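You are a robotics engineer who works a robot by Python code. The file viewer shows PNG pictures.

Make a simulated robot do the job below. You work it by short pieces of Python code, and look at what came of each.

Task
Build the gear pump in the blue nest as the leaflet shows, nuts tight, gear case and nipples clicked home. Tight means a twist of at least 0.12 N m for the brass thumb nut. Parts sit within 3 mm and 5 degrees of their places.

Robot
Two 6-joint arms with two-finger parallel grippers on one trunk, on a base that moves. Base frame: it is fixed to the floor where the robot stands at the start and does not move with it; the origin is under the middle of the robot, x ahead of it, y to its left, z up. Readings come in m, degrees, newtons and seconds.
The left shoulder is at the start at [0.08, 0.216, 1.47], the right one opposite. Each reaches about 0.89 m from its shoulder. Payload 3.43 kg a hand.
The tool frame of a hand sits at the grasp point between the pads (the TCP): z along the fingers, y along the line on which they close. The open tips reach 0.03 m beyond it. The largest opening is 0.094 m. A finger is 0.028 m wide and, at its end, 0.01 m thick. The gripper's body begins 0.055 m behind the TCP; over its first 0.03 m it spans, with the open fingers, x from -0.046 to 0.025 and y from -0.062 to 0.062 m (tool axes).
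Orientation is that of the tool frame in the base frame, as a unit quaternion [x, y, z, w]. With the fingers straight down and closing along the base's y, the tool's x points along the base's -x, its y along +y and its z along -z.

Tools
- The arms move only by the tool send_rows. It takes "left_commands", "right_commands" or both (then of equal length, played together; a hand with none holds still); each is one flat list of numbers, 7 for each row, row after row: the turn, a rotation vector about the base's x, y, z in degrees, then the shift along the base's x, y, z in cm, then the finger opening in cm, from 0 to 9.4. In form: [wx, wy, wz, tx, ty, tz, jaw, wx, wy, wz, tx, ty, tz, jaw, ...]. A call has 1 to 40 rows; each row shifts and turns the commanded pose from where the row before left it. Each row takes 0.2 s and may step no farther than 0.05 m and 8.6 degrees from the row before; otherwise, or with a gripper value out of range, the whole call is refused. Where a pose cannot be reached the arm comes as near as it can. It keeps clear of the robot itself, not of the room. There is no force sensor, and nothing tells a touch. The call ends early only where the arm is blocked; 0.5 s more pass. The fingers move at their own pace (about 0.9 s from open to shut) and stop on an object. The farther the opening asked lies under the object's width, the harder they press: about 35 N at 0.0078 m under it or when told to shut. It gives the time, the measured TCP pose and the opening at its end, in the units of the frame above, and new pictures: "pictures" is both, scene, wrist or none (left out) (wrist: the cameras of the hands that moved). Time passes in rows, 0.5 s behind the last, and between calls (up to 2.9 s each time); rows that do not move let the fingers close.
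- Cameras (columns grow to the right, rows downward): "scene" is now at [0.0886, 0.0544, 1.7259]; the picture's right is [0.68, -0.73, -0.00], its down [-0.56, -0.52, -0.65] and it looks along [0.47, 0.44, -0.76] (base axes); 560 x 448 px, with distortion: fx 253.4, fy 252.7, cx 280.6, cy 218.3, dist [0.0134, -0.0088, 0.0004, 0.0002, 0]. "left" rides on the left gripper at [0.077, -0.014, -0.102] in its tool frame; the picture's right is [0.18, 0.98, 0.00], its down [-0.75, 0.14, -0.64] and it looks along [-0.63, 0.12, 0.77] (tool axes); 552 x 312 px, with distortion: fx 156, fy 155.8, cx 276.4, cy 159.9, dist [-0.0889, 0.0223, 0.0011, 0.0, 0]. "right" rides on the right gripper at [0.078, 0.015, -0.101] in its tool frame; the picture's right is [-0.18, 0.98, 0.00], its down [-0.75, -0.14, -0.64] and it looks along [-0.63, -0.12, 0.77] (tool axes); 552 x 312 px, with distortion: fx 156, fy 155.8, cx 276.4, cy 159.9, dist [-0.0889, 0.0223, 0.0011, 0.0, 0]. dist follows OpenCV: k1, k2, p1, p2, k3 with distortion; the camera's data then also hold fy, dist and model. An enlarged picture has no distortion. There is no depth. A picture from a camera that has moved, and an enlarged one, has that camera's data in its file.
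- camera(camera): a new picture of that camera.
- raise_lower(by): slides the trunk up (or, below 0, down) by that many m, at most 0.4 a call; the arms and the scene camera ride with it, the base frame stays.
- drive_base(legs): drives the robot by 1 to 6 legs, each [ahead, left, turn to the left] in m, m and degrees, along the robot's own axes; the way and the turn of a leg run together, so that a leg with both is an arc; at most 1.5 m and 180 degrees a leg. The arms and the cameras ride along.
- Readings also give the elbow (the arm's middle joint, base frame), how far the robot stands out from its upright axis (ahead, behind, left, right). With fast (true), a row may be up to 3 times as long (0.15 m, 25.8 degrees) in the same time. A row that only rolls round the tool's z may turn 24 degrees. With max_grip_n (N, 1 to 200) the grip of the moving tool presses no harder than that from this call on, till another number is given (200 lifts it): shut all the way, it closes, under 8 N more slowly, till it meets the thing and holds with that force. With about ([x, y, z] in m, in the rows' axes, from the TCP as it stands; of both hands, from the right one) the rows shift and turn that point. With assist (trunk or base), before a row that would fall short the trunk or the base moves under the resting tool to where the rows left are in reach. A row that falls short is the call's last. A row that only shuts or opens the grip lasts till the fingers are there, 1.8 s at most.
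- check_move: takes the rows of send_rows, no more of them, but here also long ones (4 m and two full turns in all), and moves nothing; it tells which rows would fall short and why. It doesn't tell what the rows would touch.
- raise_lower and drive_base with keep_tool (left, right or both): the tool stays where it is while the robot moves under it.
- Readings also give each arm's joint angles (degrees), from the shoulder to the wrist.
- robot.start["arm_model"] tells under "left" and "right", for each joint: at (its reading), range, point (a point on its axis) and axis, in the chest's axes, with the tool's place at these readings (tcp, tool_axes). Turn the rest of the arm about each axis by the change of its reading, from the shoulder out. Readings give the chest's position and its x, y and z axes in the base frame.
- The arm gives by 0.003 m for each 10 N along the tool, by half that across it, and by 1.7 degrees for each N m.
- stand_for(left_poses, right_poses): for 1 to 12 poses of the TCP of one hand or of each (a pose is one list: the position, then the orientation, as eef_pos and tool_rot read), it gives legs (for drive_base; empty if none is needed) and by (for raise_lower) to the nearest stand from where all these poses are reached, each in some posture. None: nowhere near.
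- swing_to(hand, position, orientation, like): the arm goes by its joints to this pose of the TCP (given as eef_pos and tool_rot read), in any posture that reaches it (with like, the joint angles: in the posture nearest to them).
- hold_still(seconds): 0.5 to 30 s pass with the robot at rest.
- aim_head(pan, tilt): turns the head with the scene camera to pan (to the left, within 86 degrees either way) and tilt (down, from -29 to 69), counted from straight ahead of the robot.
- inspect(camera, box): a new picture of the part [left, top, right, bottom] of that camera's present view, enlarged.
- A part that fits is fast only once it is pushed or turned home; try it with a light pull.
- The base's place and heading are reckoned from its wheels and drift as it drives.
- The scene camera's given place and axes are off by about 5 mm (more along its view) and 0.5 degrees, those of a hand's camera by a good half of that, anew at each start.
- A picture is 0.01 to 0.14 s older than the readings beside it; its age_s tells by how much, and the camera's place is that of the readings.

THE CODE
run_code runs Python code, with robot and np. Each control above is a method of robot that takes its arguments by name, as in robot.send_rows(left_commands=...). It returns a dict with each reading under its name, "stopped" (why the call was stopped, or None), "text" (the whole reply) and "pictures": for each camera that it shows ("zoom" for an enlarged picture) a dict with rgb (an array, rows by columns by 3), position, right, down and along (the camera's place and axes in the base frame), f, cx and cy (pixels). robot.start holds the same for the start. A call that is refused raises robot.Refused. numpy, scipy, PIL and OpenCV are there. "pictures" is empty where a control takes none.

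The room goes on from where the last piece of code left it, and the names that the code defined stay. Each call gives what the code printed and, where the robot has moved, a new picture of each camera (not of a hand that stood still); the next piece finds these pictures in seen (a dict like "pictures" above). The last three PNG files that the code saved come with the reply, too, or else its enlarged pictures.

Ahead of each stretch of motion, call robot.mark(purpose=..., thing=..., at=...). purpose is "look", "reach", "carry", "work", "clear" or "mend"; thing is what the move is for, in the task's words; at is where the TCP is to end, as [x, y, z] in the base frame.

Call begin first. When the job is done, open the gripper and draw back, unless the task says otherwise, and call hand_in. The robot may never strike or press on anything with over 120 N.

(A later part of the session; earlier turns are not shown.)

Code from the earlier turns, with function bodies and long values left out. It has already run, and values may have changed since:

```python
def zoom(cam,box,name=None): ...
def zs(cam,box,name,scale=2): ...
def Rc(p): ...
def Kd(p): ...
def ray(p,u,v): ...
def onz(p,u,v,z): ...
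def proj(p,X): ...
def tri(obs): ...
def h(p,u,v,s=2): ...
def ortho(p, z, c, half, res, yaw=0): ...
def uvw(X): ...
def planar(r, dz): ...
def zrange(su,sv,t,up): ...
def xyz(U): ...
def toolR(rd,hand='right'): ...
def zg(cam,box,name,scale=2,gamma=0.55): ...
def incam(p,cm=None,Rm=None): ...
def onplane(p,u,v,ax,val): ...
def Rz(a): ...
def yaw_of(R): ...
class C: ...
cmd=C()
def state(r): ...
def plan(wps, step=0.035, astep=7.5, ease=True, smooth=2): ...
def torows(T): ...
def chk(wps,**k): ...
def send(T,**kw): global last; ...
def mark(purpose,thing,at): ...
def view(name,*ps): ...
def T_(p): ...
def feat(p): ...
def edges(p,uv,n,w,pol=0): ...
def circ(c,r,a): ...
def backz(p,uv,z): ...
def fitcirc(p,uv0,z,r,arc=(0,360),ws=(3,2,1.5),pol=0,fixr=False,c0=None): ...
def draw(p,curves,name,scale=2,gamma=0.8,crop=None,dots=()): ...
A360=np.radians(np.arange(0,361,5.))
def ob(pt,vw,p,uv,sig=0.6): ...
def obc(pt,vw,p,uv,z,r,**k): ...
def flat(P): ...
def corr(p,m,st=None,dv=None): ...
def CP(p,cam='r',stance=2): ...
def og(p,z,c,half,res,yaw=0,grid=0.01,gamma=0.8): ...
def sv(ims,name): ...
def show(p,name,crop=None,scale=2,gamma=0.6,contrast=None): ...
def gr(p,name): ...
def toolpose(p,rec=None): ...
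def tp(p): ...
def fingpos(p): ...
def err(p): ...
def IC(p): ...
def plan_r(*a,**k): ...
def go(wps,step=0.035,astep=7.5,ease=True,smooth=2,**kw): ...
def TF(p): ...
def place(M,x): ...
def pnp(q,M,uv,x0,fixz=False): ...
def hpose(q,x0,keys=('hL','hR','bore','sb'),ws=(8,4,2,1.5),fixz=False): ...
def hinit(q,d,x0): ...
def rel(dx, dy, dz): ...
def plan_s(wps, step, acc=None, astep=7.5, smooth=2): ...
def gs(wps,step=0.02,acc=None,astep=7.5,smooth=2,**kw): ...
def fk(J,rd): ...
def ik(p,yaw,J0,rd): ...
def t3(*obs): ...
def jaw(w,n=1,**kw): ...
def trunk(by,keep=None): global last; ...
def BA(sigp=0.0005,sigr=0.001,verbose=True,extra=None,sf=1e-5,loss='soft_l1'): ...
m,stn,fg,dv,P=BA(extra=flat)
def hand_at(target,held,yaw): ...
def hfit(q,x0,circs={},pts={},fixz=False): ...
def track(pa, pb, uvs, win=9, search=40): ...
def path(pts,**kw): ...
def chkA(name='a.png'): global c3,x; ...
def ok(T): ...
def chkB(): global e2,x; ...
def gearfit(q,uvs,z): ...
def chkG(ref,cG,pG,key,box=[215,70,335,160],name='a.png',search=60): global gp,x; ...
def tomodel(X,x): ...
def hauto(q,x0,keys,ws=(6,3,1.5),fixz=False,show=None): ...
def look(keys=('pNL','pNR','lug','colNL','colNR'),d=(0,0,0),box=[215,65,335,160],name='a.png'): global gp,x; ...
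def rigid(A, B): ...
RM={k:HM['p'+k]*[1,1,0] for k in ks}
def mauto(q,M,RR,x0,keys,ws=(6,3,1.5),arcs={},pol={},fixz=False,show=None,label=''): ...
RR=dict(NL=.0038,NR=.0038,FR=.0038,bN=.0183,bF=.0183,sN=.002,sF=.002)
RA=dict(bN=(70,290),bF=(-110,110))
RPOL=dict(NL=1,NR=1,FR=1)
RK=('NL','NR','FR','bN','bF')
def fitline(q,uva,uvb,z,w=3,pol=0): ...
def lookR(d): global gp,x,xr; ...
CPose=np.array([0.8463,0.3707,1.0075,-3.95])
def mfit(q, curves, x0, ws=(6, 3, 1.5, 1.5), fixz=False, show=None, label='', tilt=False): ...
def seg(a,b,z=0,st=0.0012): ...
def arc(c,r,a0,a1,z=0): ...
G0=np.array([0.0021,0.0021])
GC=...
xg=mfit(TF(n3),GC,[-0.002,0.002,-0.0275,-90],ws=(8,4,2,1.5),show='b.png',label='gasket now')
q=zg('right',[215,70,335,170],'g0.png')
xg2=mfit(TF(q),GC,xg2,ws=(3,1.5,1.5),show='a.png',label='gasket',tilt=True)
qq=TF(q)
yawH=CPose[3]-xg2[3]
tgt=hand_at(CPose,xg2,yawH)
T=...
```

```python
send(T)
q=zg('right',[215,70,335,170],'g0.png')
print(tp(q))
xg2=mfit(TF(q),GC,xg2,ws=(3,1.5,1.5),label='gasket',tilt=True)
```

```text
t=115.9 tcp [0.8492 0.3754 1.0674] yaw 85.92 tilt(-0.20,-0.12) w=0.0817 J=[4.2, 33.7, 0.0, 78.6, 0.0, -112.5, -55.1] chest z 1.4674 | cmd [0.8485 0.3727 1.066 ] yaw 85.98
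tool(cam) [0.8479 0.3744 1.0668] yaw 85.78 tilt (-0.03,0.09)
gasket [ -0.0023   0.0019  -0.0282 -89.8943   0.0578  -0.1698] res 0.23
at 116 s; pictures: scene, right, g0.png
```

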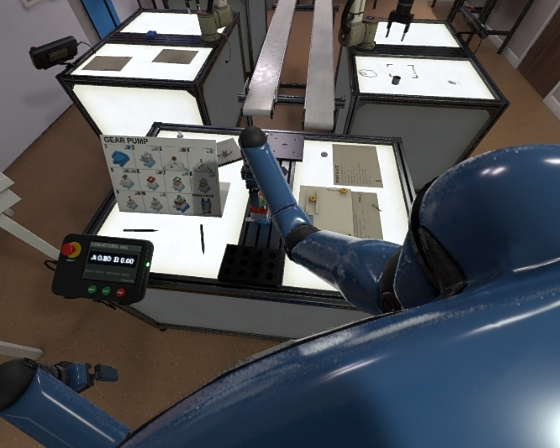

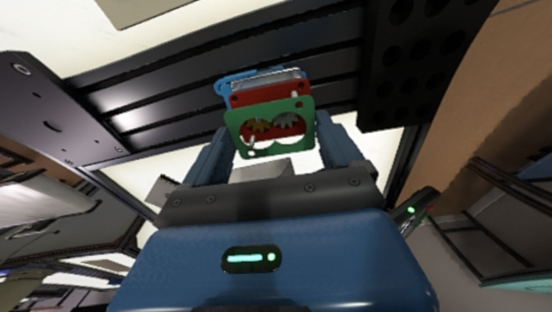

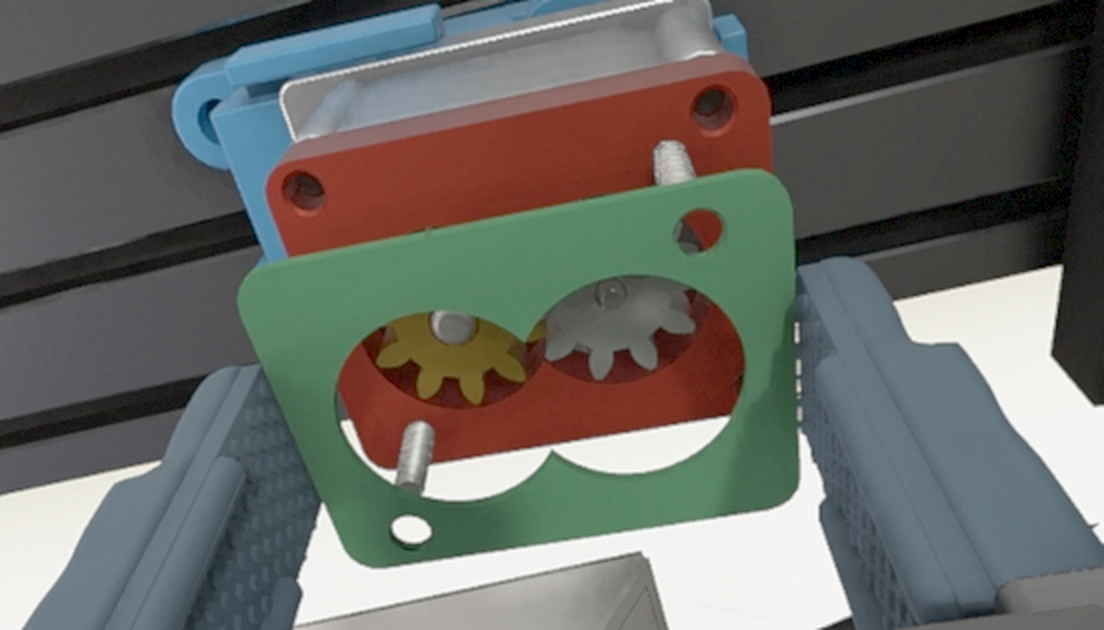

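```python
print({k:np.round(v*1000,1) for k,v in RM.items()},RR,RK,RA,RPOL)
gp=zg('right',[215,65,335,165],'g0.png'); qq=TF(gp)
tpv=np.array([0.8479,0.3744,1.0668]); yw=85.78
x0=np.r_[Rz(-yw)@(np.array(CPose[:3])-tpv),CPose[3]-yw]; print(x0)
cv=[circ(place(RM[k],x0)[0],RR.get(k,0.003),A360) for k in RM]+[circ(place(np.r_[RM[k][:2],0],x0)[0],0.003,A360) for k in('sN','sF')]
draw(qq,cv,'a.png',gamma=.7)
```

```text
{'FR': array([ 36.6, -26.1,   0. ]), 'NR': array([-33.8, -25.7,   0. ]), 'NL': array([-36.7,  26. ,   0. ]), 'bN': array([-12.6,   2.1,   0. ]), 'bF': array([17.5,  2.1,  0. ]), 'sN': array([-25.9, -19.8,  19.4]), 'sF': array([30.1, 24. , 19.4])} {'NL': 0.0038, 'NR': 0.0038, 'FR': 0.0038, 'bN': 0.0183, 'bF': 0.0183, 'sN': 0.002, 'sF': 0.002} ('NL', 'NR', 'FR', 'bN', 'bF') {'bN': (70, 290), 'bF': (-110, 110)} {'NL': 1, 'NR': 1, 'FR': 1}
[ -0.0038   0.0013  -0.0593 -89.73  ]
at 116 s; pictures: g0.png, a.png
```

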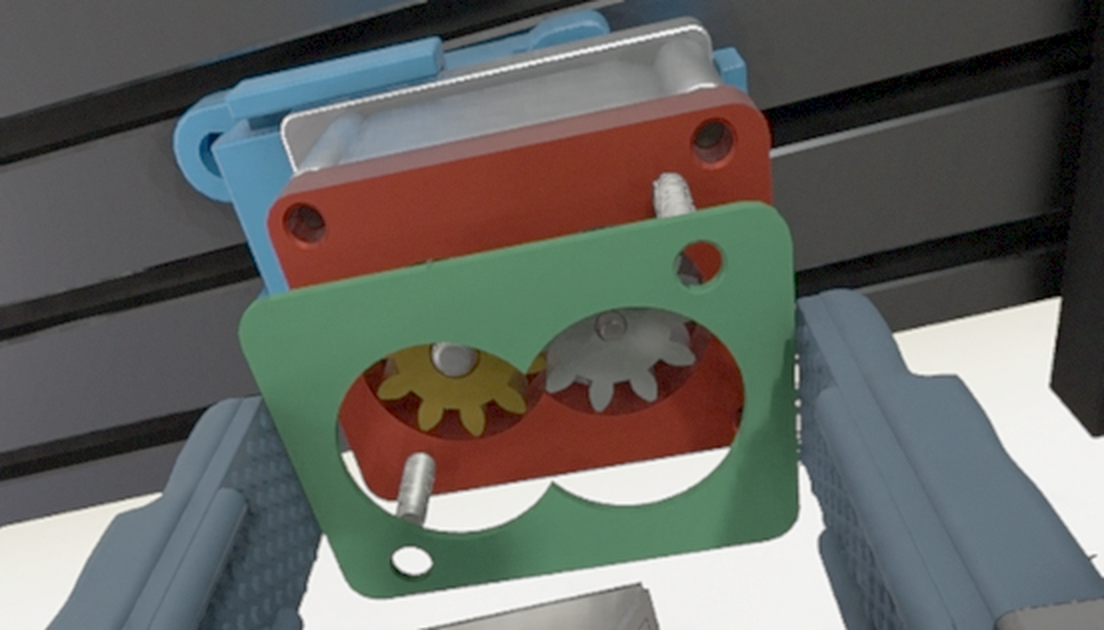

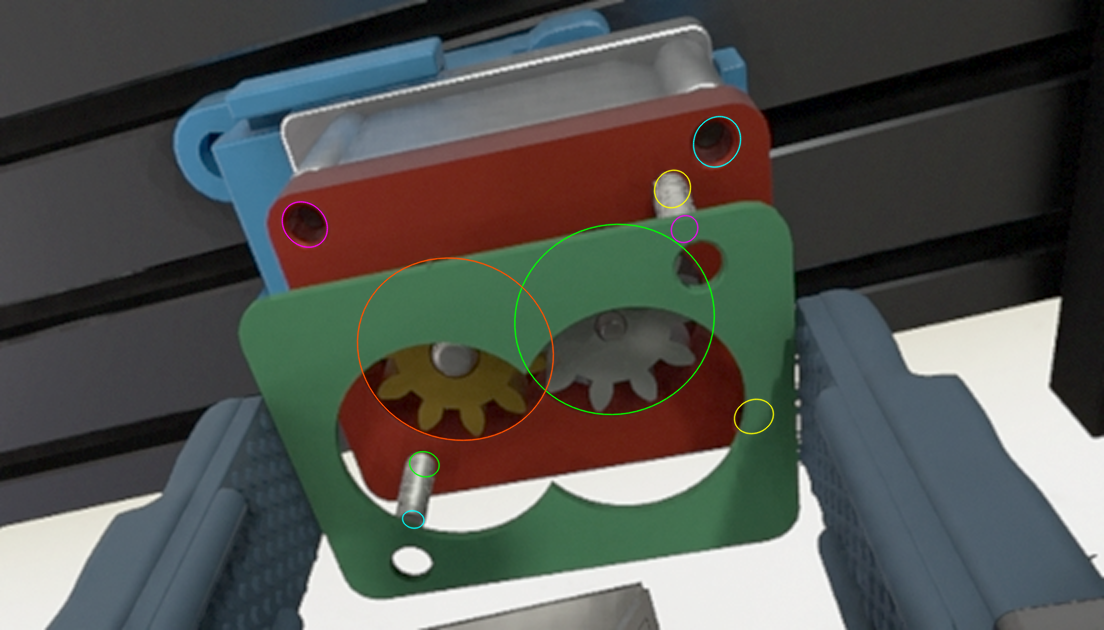

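```python
RM2=dict(RM); RM2['sNb']=np.r_[RM['sN'][:2],0]; RM2['sFb']=np.r_[RM['sF'][:2],0]
RR2=dict(RR,sNb=0.003,sFb=0.003)
RA2={'bN':(35,120),'bF':(60,150),'sNb':(-170,-10),'sFb':(-170,-10)}
POL2={'NR':1,'FR':1,'sNb':-1,'sFb':-1}
for k in('NR','FR','sNb','sFb'):
    c=place(RM2[k],x0)[0]; a=RA2.get(k,(0,360))
    f=fitcirc(qq,None,c[2],RR2[k],c0=c,ws=(4,2,1.5),fixr=True,arc=(a[0]+x0[3],a[1]+x0[3]),pol=POL2[k]); print(k,(f['c']-c)*1000,f['res'])
xr=mauto(qq,RM2,RR2,x0,('NR','FR','sNb','sFb'),ws=(4,2,1.5),arcs=RA2,pol=POL2,show='a.png',label='case')
xrf=mauto(qq,RM2,RR2,x0,('NR','FR','sNb','sFb'),ws=(4,2,1.5),arcs=RA2,pol=POL2,fixz=True,label='case fixz')
print('holes',place(np.r_[RM['sN'][:2],0],xg2)*1000,place(np.r_[RM['sF'][:2],0],xg2)*1000)
print('studs',place(RM['sN'],xr)*1000,place(RM['sF'],xr)*1000)
g2=zg('right',[275,80,305,120],'g1.png')
```

```text
NR [-0.0061 -0.4796  0.    ] 0.28716400423396093
FR [ 0.1776 -0.1801  0.    ] 0.3235352915478058
sNb [ 0.3628 -0.4823  0.    ] 0.1431411386177499
sFb [ 0.207  -0.7796  0.    ] 0.03497366830645203
case [ -0.0036   0.0008  -0.0595 -89.8064] res 0.76
case fixz [ -0.0036   0.0009  -0.0593 -89.8045] res 0.77
holes [[-22.1175  27.7918 -28.28  ]] [[ 21.7857 -28.1273 -28.2063]]
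studs [[-23.4722  26.6765 -40.0535]] [[ 20.5168 -29.1752 -40.0535]]
at 116 s; pictures: a.png, g1.png
```

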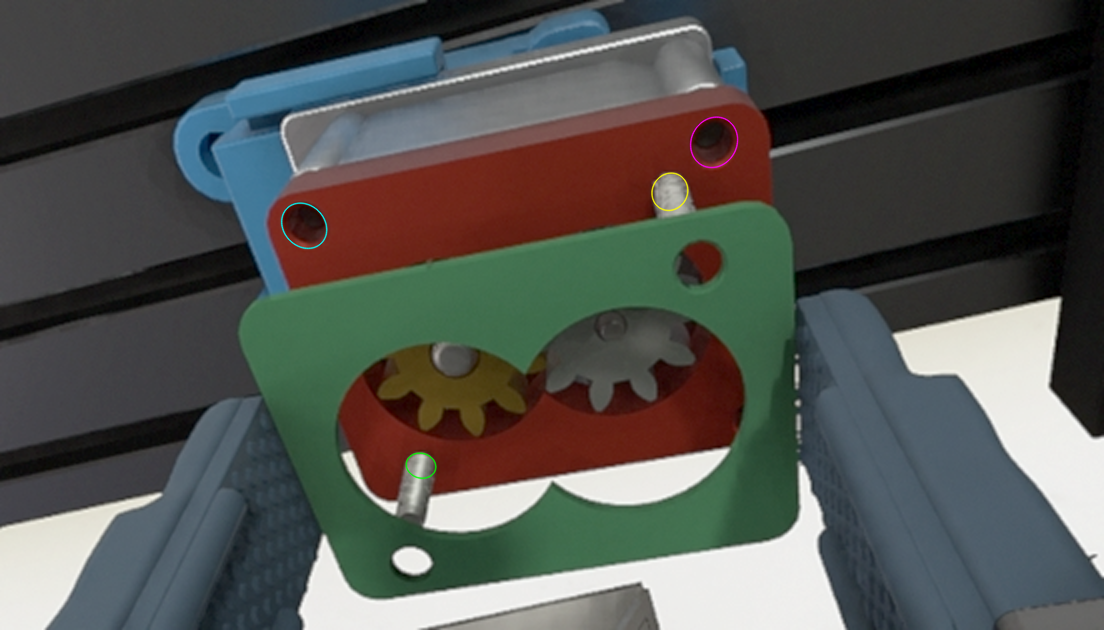

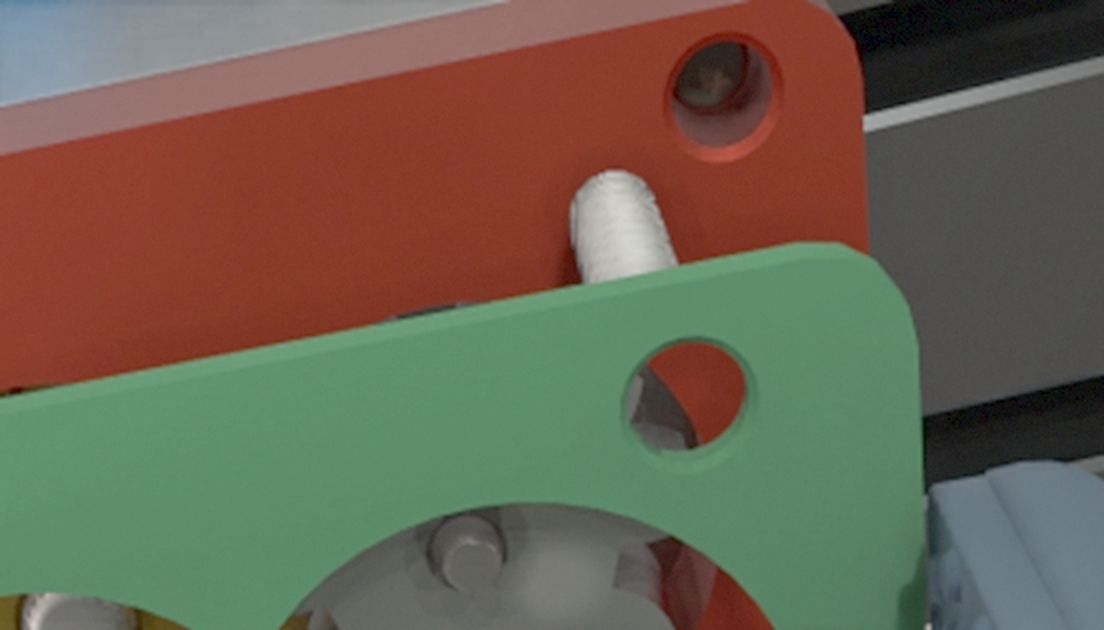

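```python
def lookG(d=(0,0,0,0)):
    global xr,xg2,gp,qq
    gp=zg('right',[215,65,335,165],'g0.png'); qq=TF(gp); print(tp(gp))
    xg2=mfit(qq,GC,xg2,ws=(2,1.5,1.5),label='gasket',tilt=True)
    xr=mauto(qq,RM2,RR2,xr-np.r_[np.array(d[:3])/1000,d[3]],('NR','FR','sNb','sFb'),ws=(5,2,1.5),arcs=RA2,pol=POL2,show='a.png',label='case')
    for k in('sN','sF'): print(k,'stud-hole',(place(RM[k],xr)-place(np.r_[RM[k][:2],0],xg2))*1000)
path([(-0.4,-0.8,-3),(-0.4,-0.8,-6),(-0.4,-0.8,-7)])
lookG((-1.2,-1,-7.5,0))
```

```text
t=116.9 tcp [0.848  0.3742 1.0612] yaw 85.98 tilt(-0.20,-0.12) w=0.0817 J=[4.3, 33.3, 0.0, 78.1, 0.0, -111.6, -55.2] chest z 1.4679 | cmd [0.8492 0.3722 1.059 ] yaw 85.98
tool(cam) [0.8481 0.3721 1.0611] yaw 85.90 tilt (-0.17,-0.11)
gasket [ -0.0022   0.002   -0.0282 -89.8958  -0.0473   0.034 ] res 0.22
case [ -0.0027   0.0005  -0.0528 -89.8423] res 0.84
sN stud-hole [[-0.4964 -1.4479 -5.1996]]
sF stud-hole [[-0.4441 -1.4069 -5.2197]]
at 117 s; pictures: scene, right, g0.png, a.png
```

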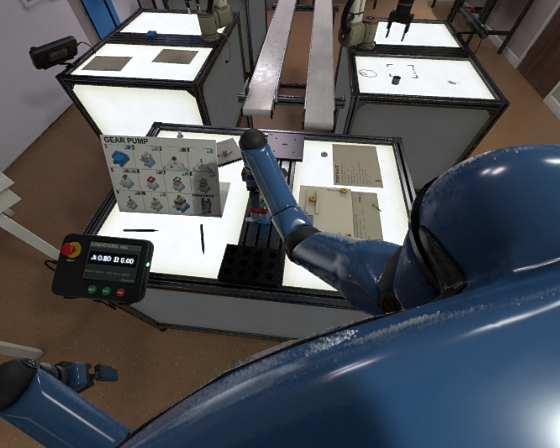

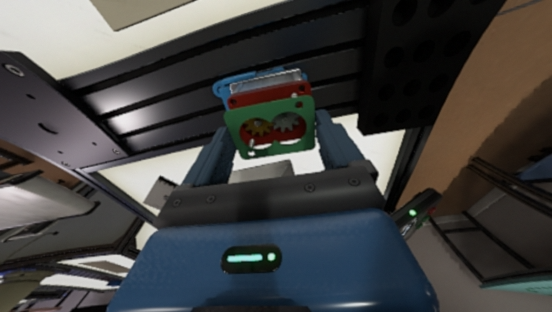

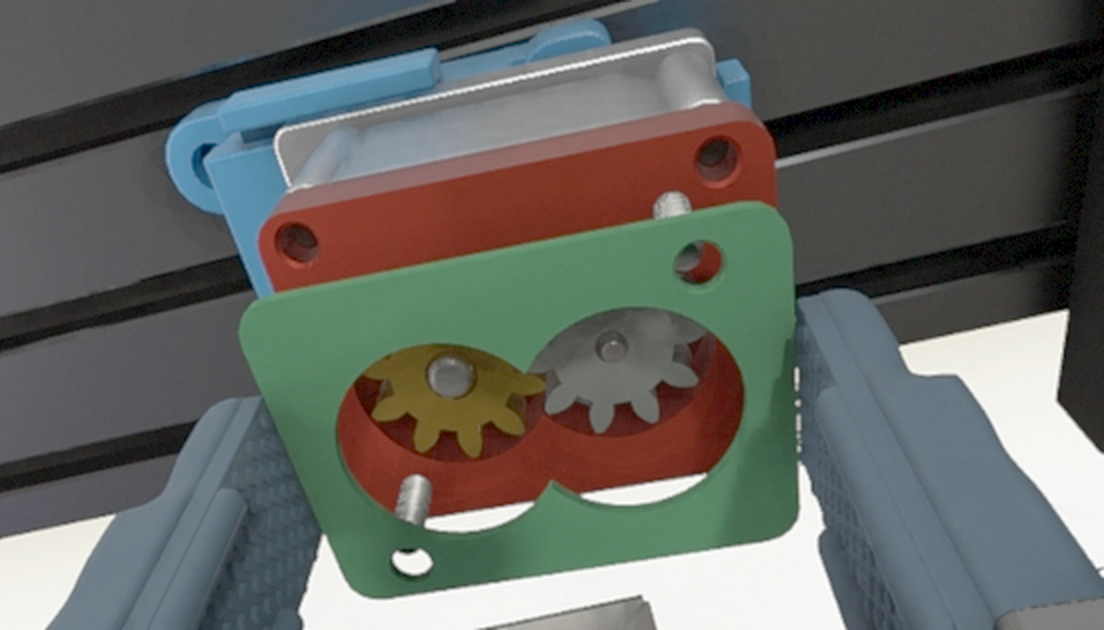

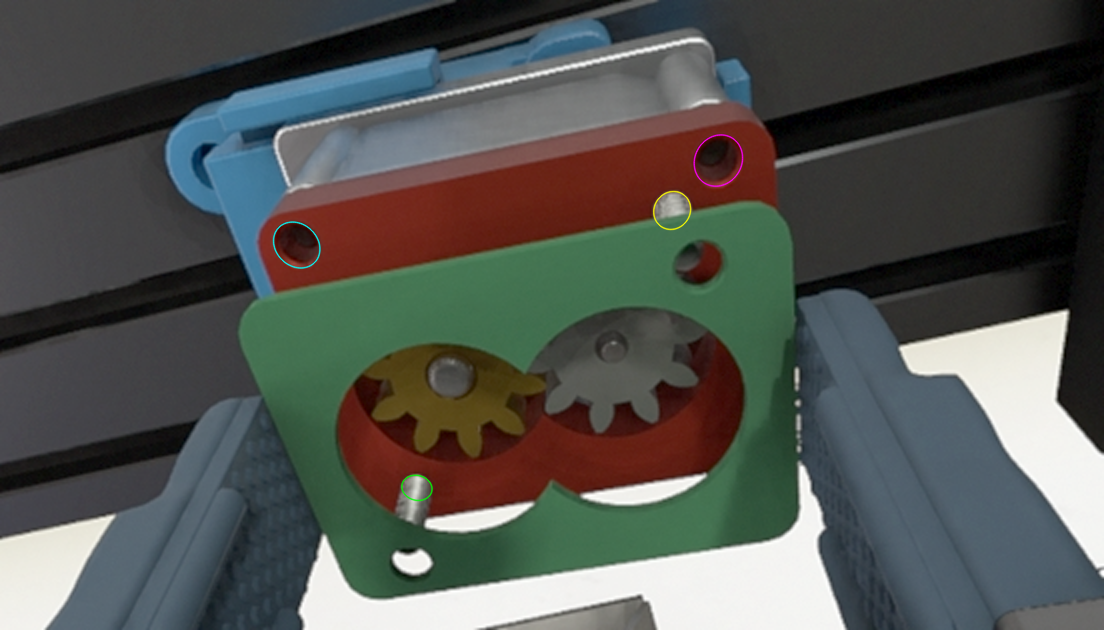

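```python
path([(-0.3,-1.2,-1),(-0.3,-1.2,-2.2)])
lookG((-0.4,-1.3,-2.2,0))
```

```text
t=117.5 tcp [0.8499 0.3733 1.0583] yaw 85.98 tilt(-0.20,-0.12) w=0.0817 J=[4.4, 33.3, 0.0, 77.7, 0.0, -111.1, -55.3] chest z 1.4679 | cmd [0.8504 0.3718 1.0568] yaw 85.98
tool(cam) [0.8488 0.3718 1.0584] yaw 85.86 tilt (-0.15,-0.00)
gasket [ -0.0022   0.002   -0.0282 -89.9289  -0.0981   0.0758] res 0.20
case [ -0.0021   0.0019  -0.0502 -89.8217] res 0.83
sN stud-hole [[ 0.0197 -0.1054 -2.5294]]
sF stud-hole [[ 0.1243 -0.0233 -2.5672]]
at 118 s; pictures: scene, g0.png, a.png
```

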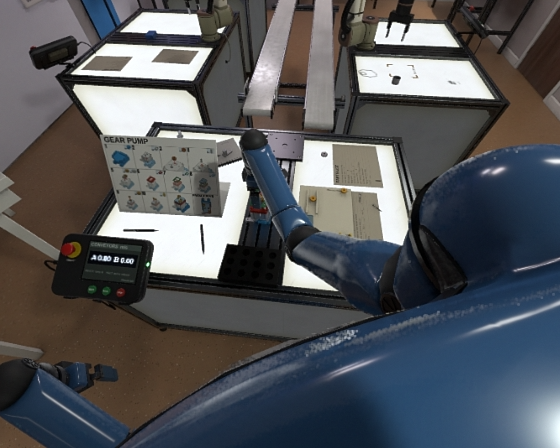

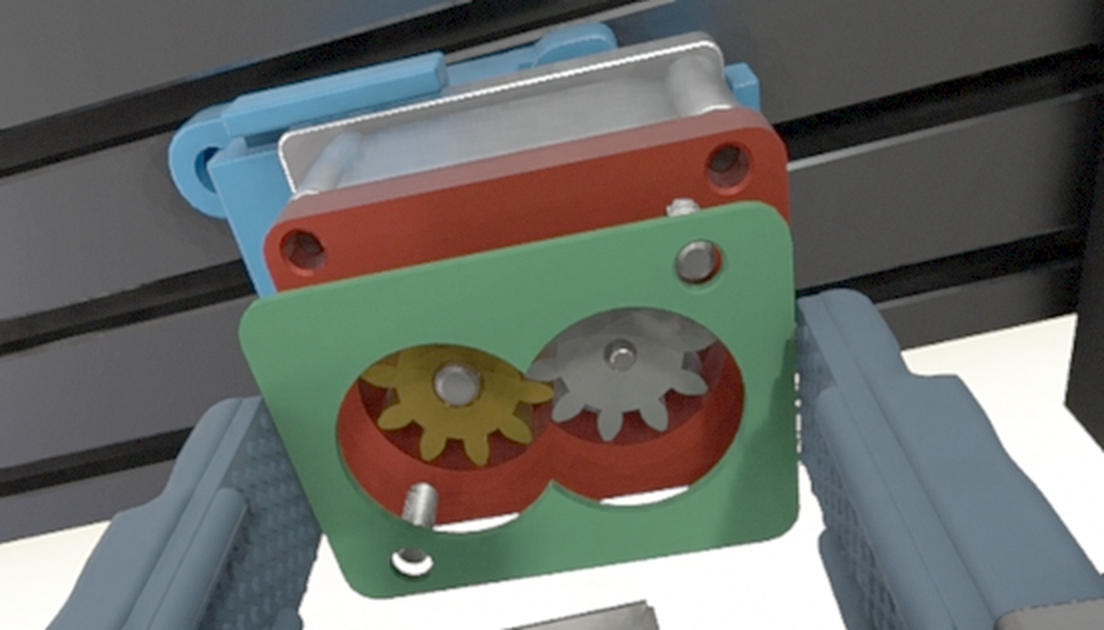

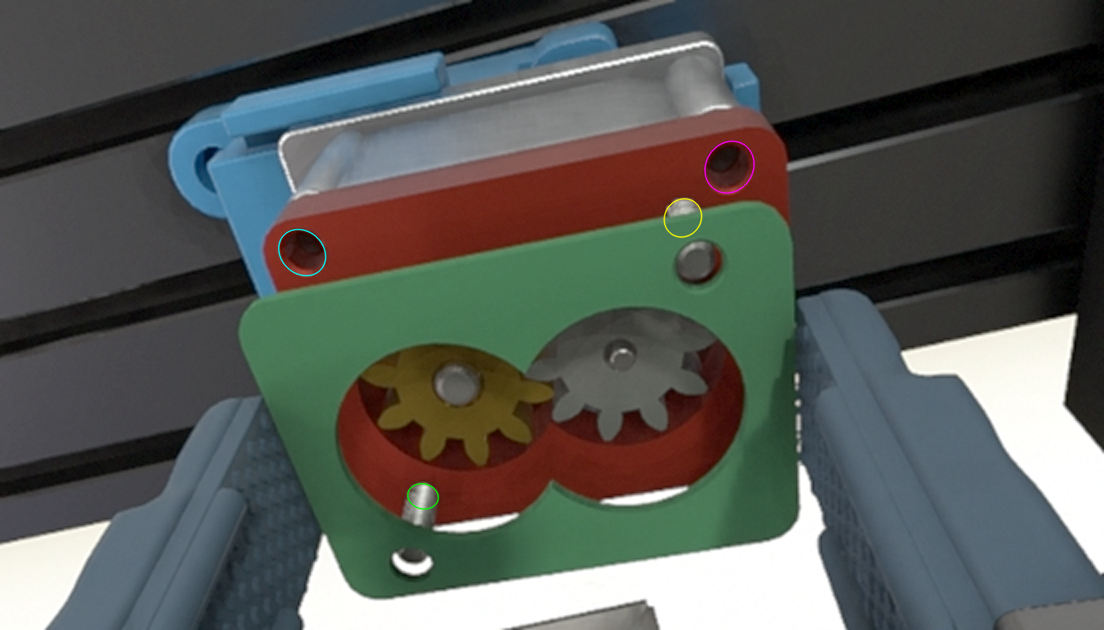

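```python
path([(0,0,-1.5),(0,0,-3.5),(0,0,-6)])
gp=zg('right',[215,65,335,165],'g0.png'); qq=TF(gp); print(tp(gp))
xg2=mfit(qq,GC,xg2,ws=(2,1.5,1.5),label='gasket',tilt=True)
```

```text
t=118.5 tcp [0.8488 0.3729 1.0523] yaw 85.98 tilt(-0.20,-0.12) w=0.0817 J=[4.4, 33.0, 0.0, 76.8, 0.0, -110.1, -55.3] chest z 1.4679 | cmd [0.8504 0.3718 1.0508] yaw 85.98
tool(cam) [0.8481 0.3721 1.0512] yaw 85.98 tilt (-0.17,-0.06)
gasket [ -0.0024   0.0021  -0.0278 -89.6524   0.3227   0.387 ] res 0.19
at 119 s; pictures: scene, right, g0.png
```

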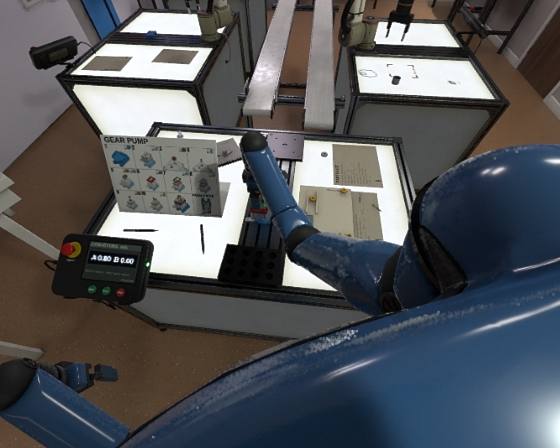

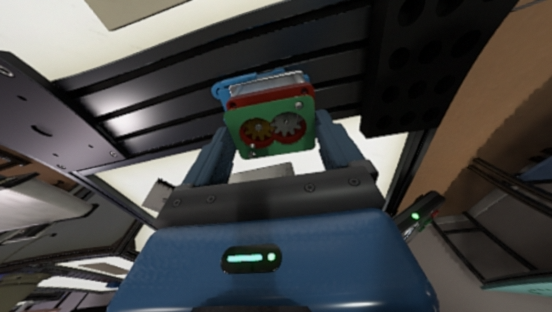

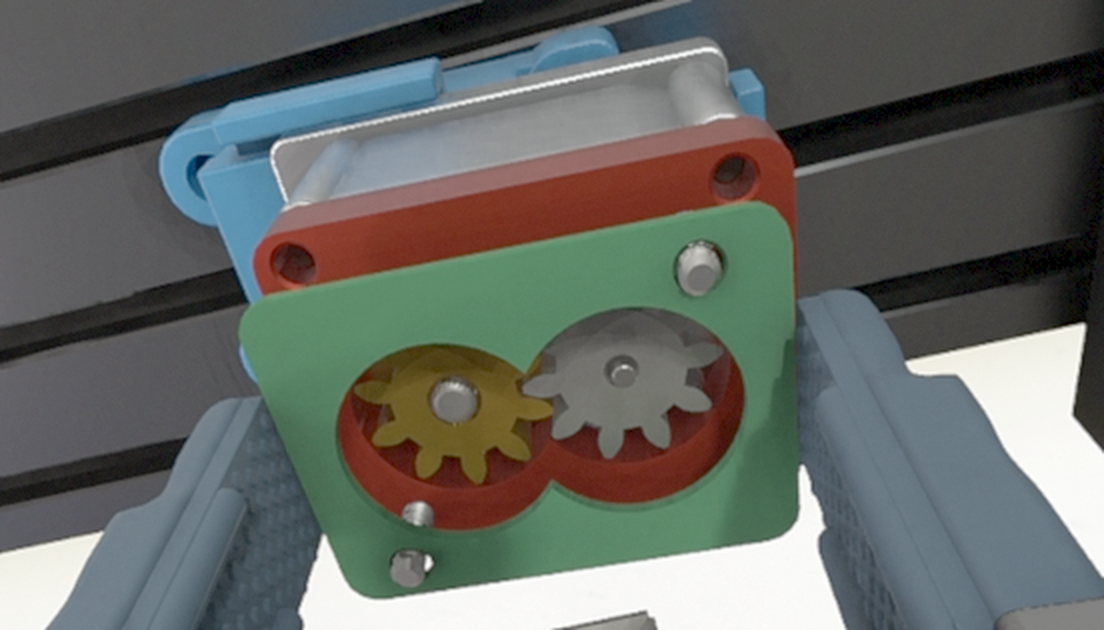

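```python
path([(0,0,-3),(0,0,-7),(0,0,-11),(0,0,-13.2)])
gp=zg('right',[215,65,335,165],'g0.png'); qq=TF(gp); print(tp(gp))
xg2=mfit(qq,GC,xg2,ws=(2,1.5,1.5),label='gasket',tilt=True)
xr=mauto(qq,RM2,RR2,xr-np.r_[0,0,-0.0195,0],('NR','FR'),ws=(4,2,1.5),arcs={'NR':(-200,20),'FR':(-200,20)},pol=POL2,show='a.png',label='case')
```

```text
t=119.7 tcp [0.8492 0.3726 1.0388] yaw 85.98 tilt(-0.20,-0.12) w=0.0817 J=[4.4, 32.5, 0.0, 75.3, 0.0, -108.1, -55.3] chest z 1.4679 | cmd [0.8504 0.3718 1.0376] yaw 85.98
tool(cam) [0.8491 0.3723 1.0385] yaw 85.84 tilt (-0.17,0.02)
gasket [ -0.0025   0.0021  -0.0278 -89.692    0.2933   0.1312] res 0.28
case [ -0.002    0.0023  -0.0316 -89.6408] res 0.00
at 120 s; pictures: scene, right, g0.png, a.png
```

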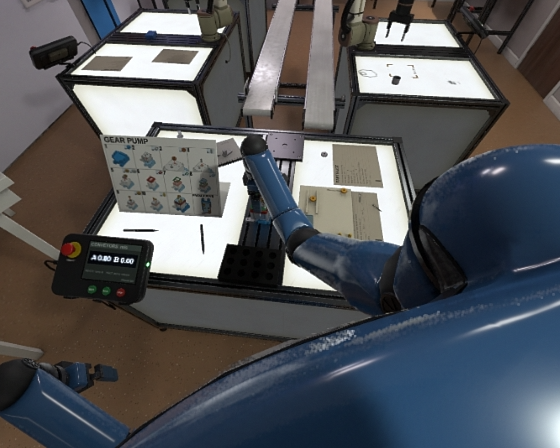

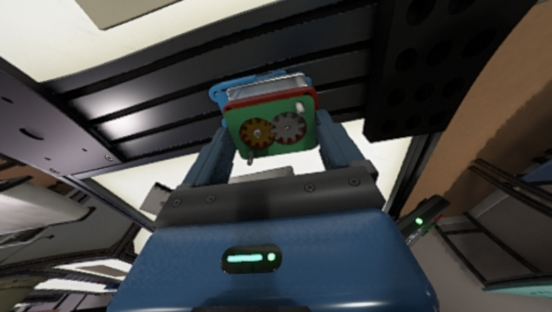

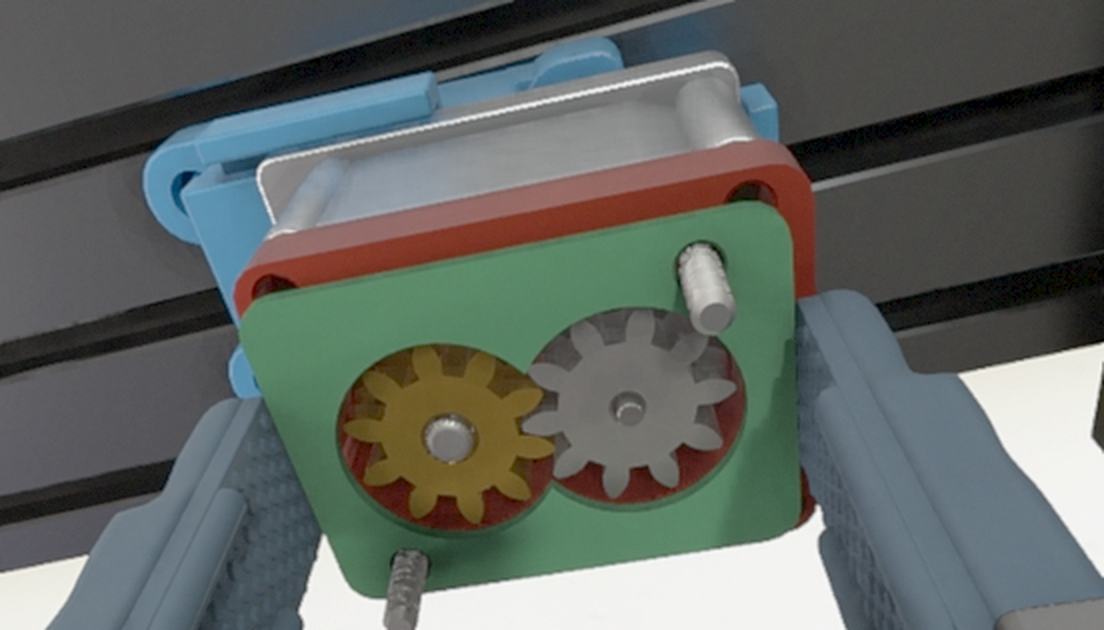

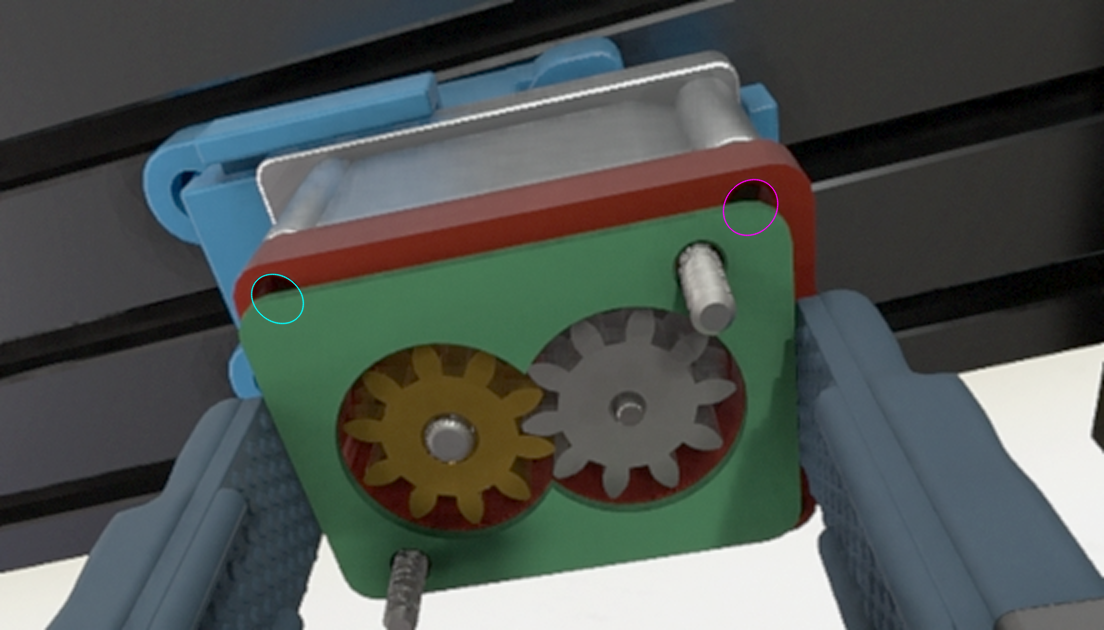

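```python
path([(0,0,-0.7)])
mark('clear','green gasket',[cmd.p[0],cmd.p[1],1.066])
jaw(9.0)
gp=zg('right',[215,65,335,165],'g0.png'); qq=TF(gp); print(tp(gp))
xg3=mfit(qq,GC,xg2,ws=(3,1.5,1.5),label='gasket',tilt=True)
cc=(np.array(P['cFLh'][:2])+np.array(P['cNR'][:2]))/2; print(cc)
T=plan_s([(cmd.p[0],cmd.p[1],1.066,None,9.0),(0.853,0.305,1.062,65,8.0),(0.848,0.25,1.01,25,7.4),(cc[0],cc[1],0.965,-1.5,7.4),(cc[0],cc[1],0.945,-1.5,7.4)],0.025,0.3)
print(len(T),ok(T)); print(np.round(T,4))
```

```text
t=120.2 tcp [0.8495 0.3727 1.0384] yaw 85.98 tilt(-0.20,-0.12) w=0.0817 J=[4.4, 32.6, 0.0, 75.2, 0.0, -108.0, -55.3] chest z 1.4679 | cmd [0.8504 0.3718 1.0369] yaw 85.98
t=121.0 tcp [0.85   0.3741 1.0385] yaw 85.98 tilt(-0.20,-0.12) w=0.0898 J=[4.4, 32.6, 0.0, 75.1, 0.0, -107.9, -55.3] chest z 1.4679 | cmd [0.8504 0.3718 1.0369] yaw 85.98
tool(cam) [0.8496 0.3727 1.0383] yaw 85.96 tilt (-0.20,-0.03)
gasket [ -0.0025   0.0021  -0.0278 -89.6776   0.1403   0.0822] res 0.24
[0.842  0.2007]
17 True
[[ 0.8504  0.3718  1.0369 85.985   9.    ]
 [ 0.8504  0.3718  1.0442 85.985   9.    ]
 [ 0.8504  0.3709  1.0588 85.6877  8.99  ]
 [ 0.8512  0.3522  1.0648 79.8322  8.71  ]
 [ 0.852   0.3293  1.0632 72.5085  8.36  ]
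 [ 0.8522  0.3109  1.0588 65.1848  8.1   ]
 [ 0.8519  0.2967  1.0518 57.8611  7.92  ]
 [ 0.8512  0.2852  1.0431 50.5374  7.78  ]
 [ 0.8503  0.275   1.0337 43.2137  7.67  ]
 [ 0.8493  0.2648  1.024  35.89    7.57  ]
 [ 0.8482  0.2539  1.0138 28.5663  7.48  ]
 [ 0.847   0.2422  1.0029 21.2426  7.43  ]
 [ 0.8455  0.2294  0.9912 13.9189  7.4   ]
 [ 0.8438  0.2158  0.9787  6.5953  7.4   ]
 [ 0.8423  0.2035  0.9664  0.0215  7.4   ]
 [ 0.842   0.2007  0.9523 -1.5     7.4   ]
 [ 0.842   0.2007  0.945  -1.5     7.4   ]]
at 121 s; pictures: scene, right, g0.png
```

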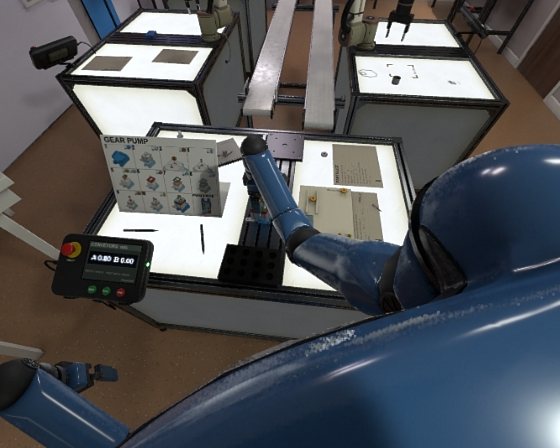

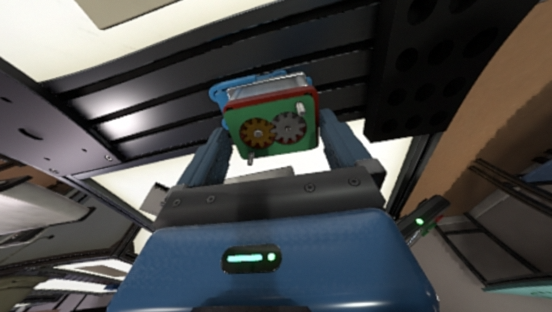

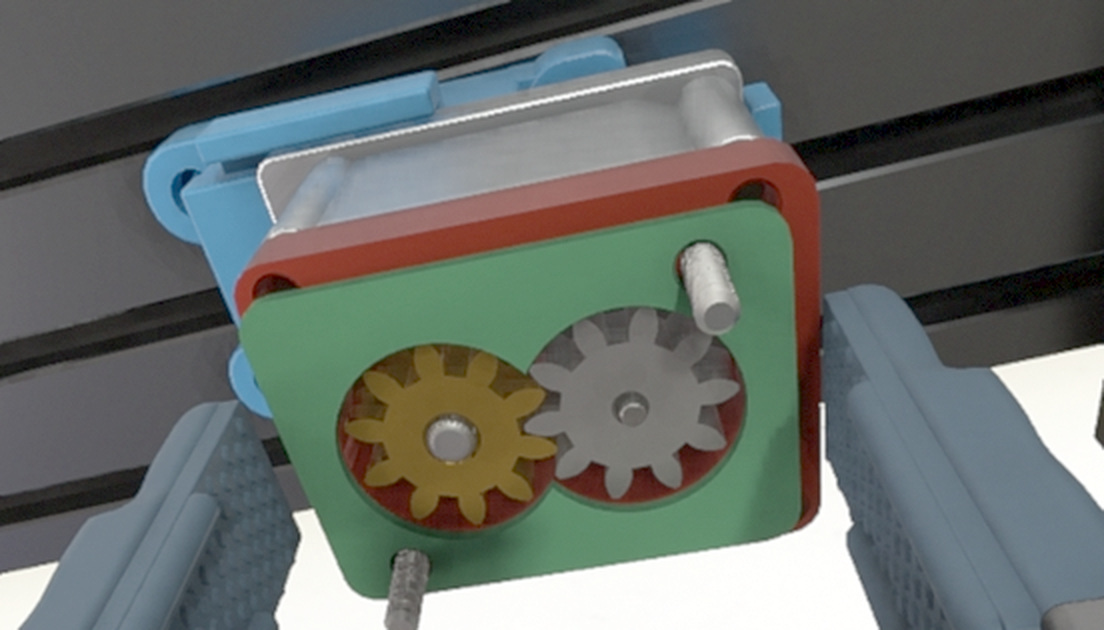

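```python
mark('reach','blue cover',[cc[0],cc[1],0.9205])
send(T,max_grip_n=200)
gp=zg('right',[215,60,335,165],'g0.png'); qq=TF(gp); print(tp(gp))
```

```text
t=124.5 tcp [0.8426 0.203  0.9449] yaw -1.38 tilt(-0.42,0.22) w=0.0749 J=[22.4, 18.4, 0.0, 81.2, 0.2, -99.8, 14.0] chest z 1.4679 | cmd [0.842  0.2007 0.945 ] yaw -1.50
tool(cam) [0.8406 0.2018 0.946 ] yaw -1.45 tilt (-0.27,0.10)
at 125 s; pictures: scene, right, g0.png
```

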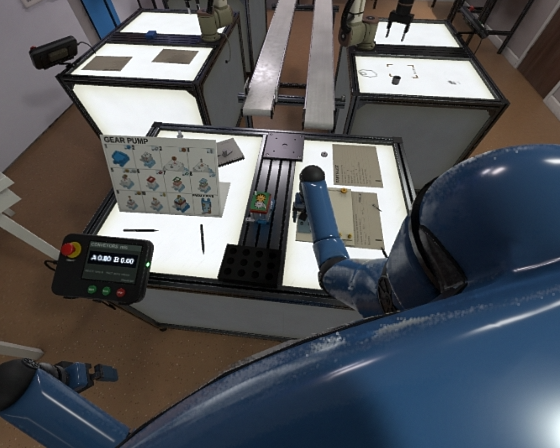

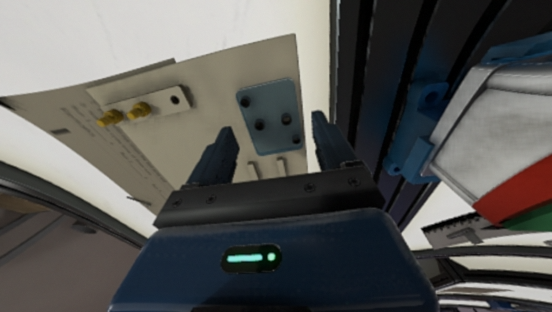

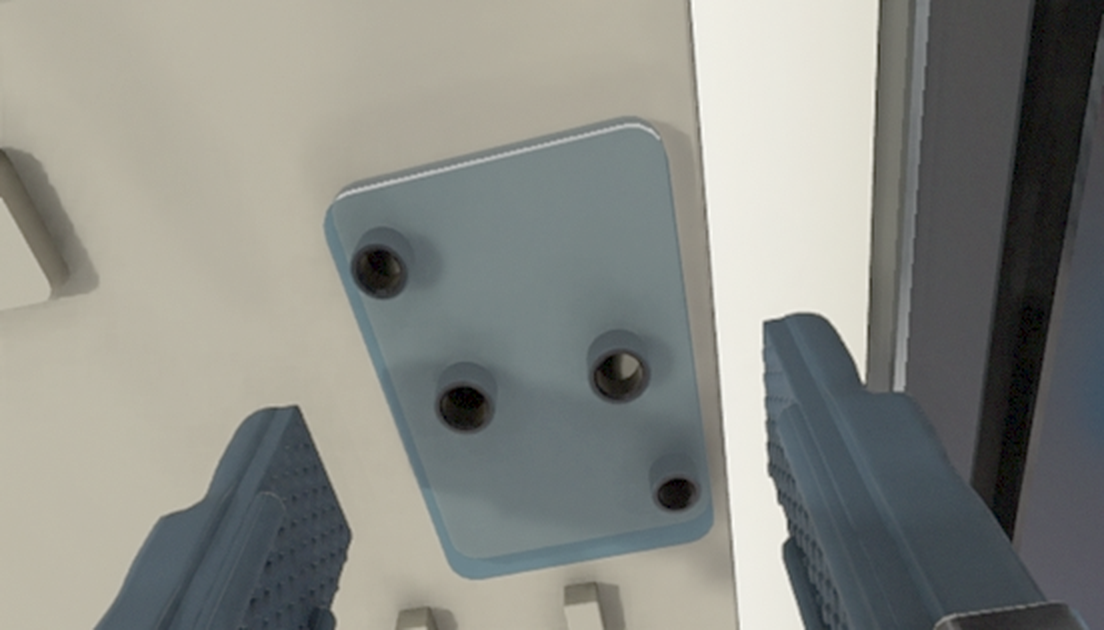

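```python
CM={'hN':np.array([-0.028,-0.0219,0]),'hF':np.array([0.028,0.0219,0]),'pL':np.array([0,0.015,0]),'pR':np.array([0,-0.015,0])}
CR={'hN':0.0047,'hF':0.0047,'pL':0.0055,'pR':0.0055}
gz=zg('right',[245,90,305,152],'g1.png')
x0=np.array([0.0014,-0.0011,0.8975-0.946,0])
xc=mauto(qq,CM,CR,x0,tuple(CM),ws=(4,2,1.5),pol={k:1 for k in CM},arcs={k:(-90,90) for k in CM},show='a.png',label='cover')
for k in CM:
    c=place(CM[k],xc)[0]
    for r0 in(0.0035,0.0047,0.0055):
        f=fitcirc(TF(gz),None,c[2],r0,c0=c,ws=(2,2,1.5),pol=1); print(k,r0,(f['c']-c)*1000,f['r']*1000,f['res'])
```

```text
cover [ 0.0007  0.0001 -0.0487  2.1516] res 0.71
hN 0.0035 [ 0.0965 -0.1942  0.    ] 3.954957115241676 0.1540133210814431
hN 0.0047 [ 0.0233 -0.2177  0.    ] 4.776533327919935 0.06339126084088914
hN 0.0055 [ 0.0362 -0.1761  0.    ] 4.812202260204915 0.079550958818149
hF 0.0035 [ 0.6137 -0.2027  0.    ] 3.6563729146009707 0.23005059028931377
hF 0.0047 [0.6024 0.0436 0.    ] 4.444947050075613 0.3572159590352455
hF 0.0055 [ 0.2212 -0.0114  0.    ] 4.620431629679226 0.16666695495296774
pL 0.0035 [-0.3126 -0.441   0.    ] 3.695062910611236 0.2012944061625565
pL 0.0047 [ 0.4624 -0.3266  0.    ] 4.805799051667502 0.10040309865879884
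pL 0.0055 [0.4614 0.1412 0.    ] 5.236223150327573 0.45242804994332886
pR 0.0035 [-0.5352 -0.1016  0.    ] 3.731549036079962 0.1917227716231827
pR 0.0047 [ 0.3024 -0.4624  0.    ] 4.729067745197998 0.17275581008480048
pR 0.0055 [0.3151 0.1193 0.    ] 5.269133787220392 0.28961112536180744
at 125 s; pictures: g1.png, a.png
```

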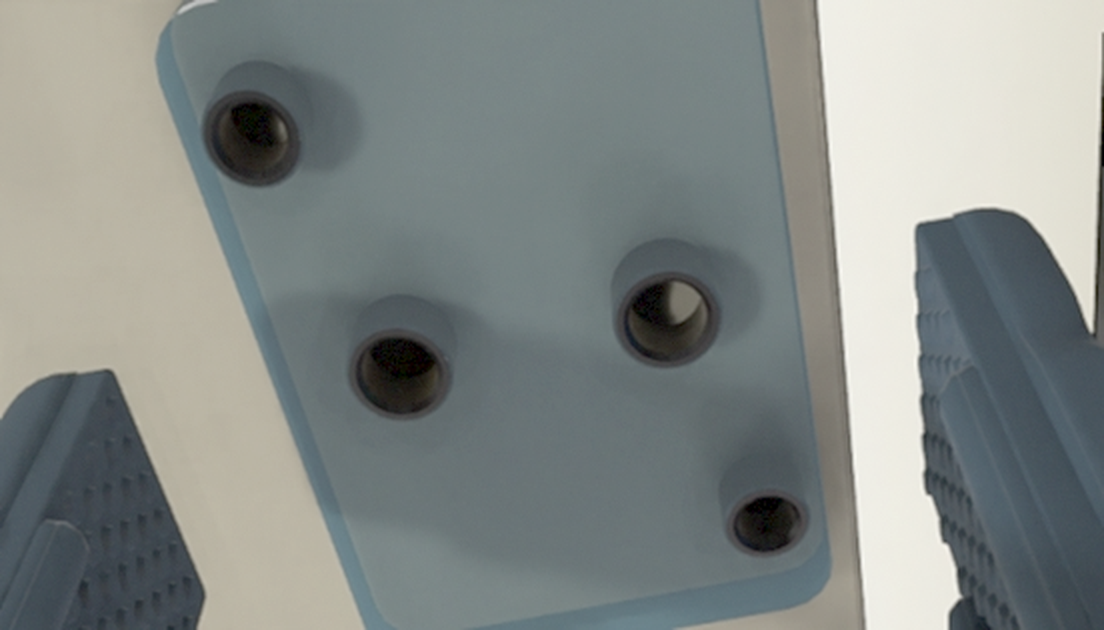

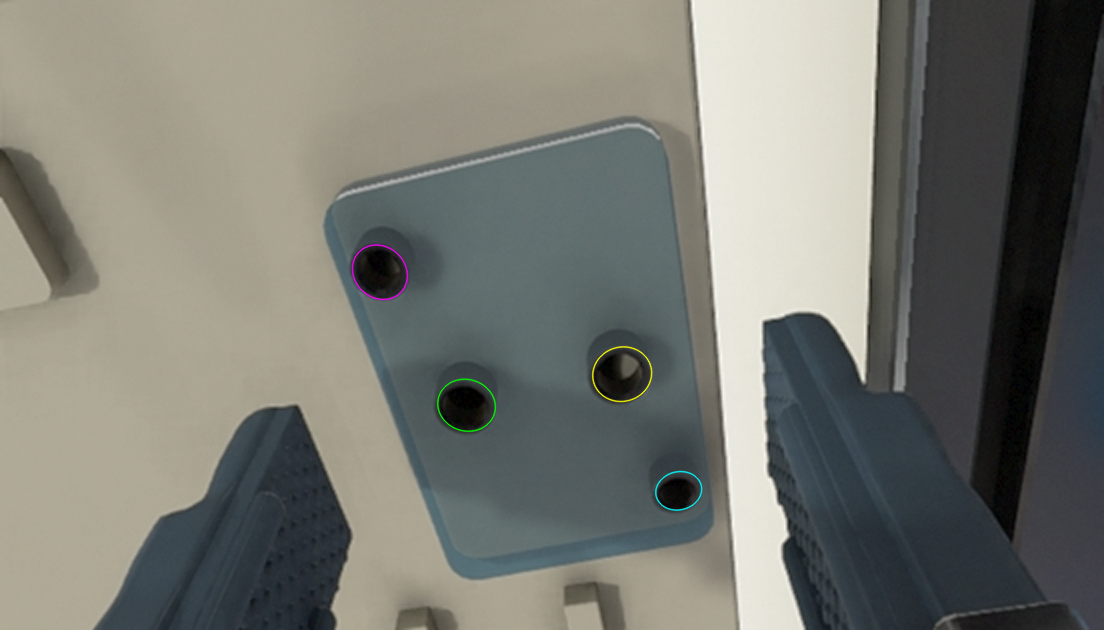

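```python
path([(0.4,0,-7,1.2),(0.6,0,-16,2.15),(0.6,0,-22.5,2.15),(0.6,0,-25.3,2.15)])
gp=zg('right',[225,75,325,165],'g0.png'); qq=TF(gp); print(tp(gp))
CR={'hN':0.0048,'hF':0.0048,'pL':0.0056,'pR':0.0056}
xc=mauto(qq,CM,CR,np.r_[0,0,-0.0228,0],tuple(CM),ws=(5,2,1.5),pol={k:1 for k in CM},show='a.png',label='cover')
```

```text
t=125.6 tcp [0.8432 0.2018 0.9202] yaw 0.37 tilt(-0.47,-0.02) w=0.0749 J=[22.4, 18.5, 0.0, 76.4, 0.1, -95.2, 12.2] chest z 1.4679 | cmd [0.8426 0.2007 0.9197] yaw 0.65
tool(cam) [0.8428 0.2011 0.9206] yaw 0.56 tilt (-0.31,0.01)
cover [-0.0002 -0.0001 -0.0231  0.3587] res 1.08
at 126 s; pictures: scene, right, g0.png, a.png
```

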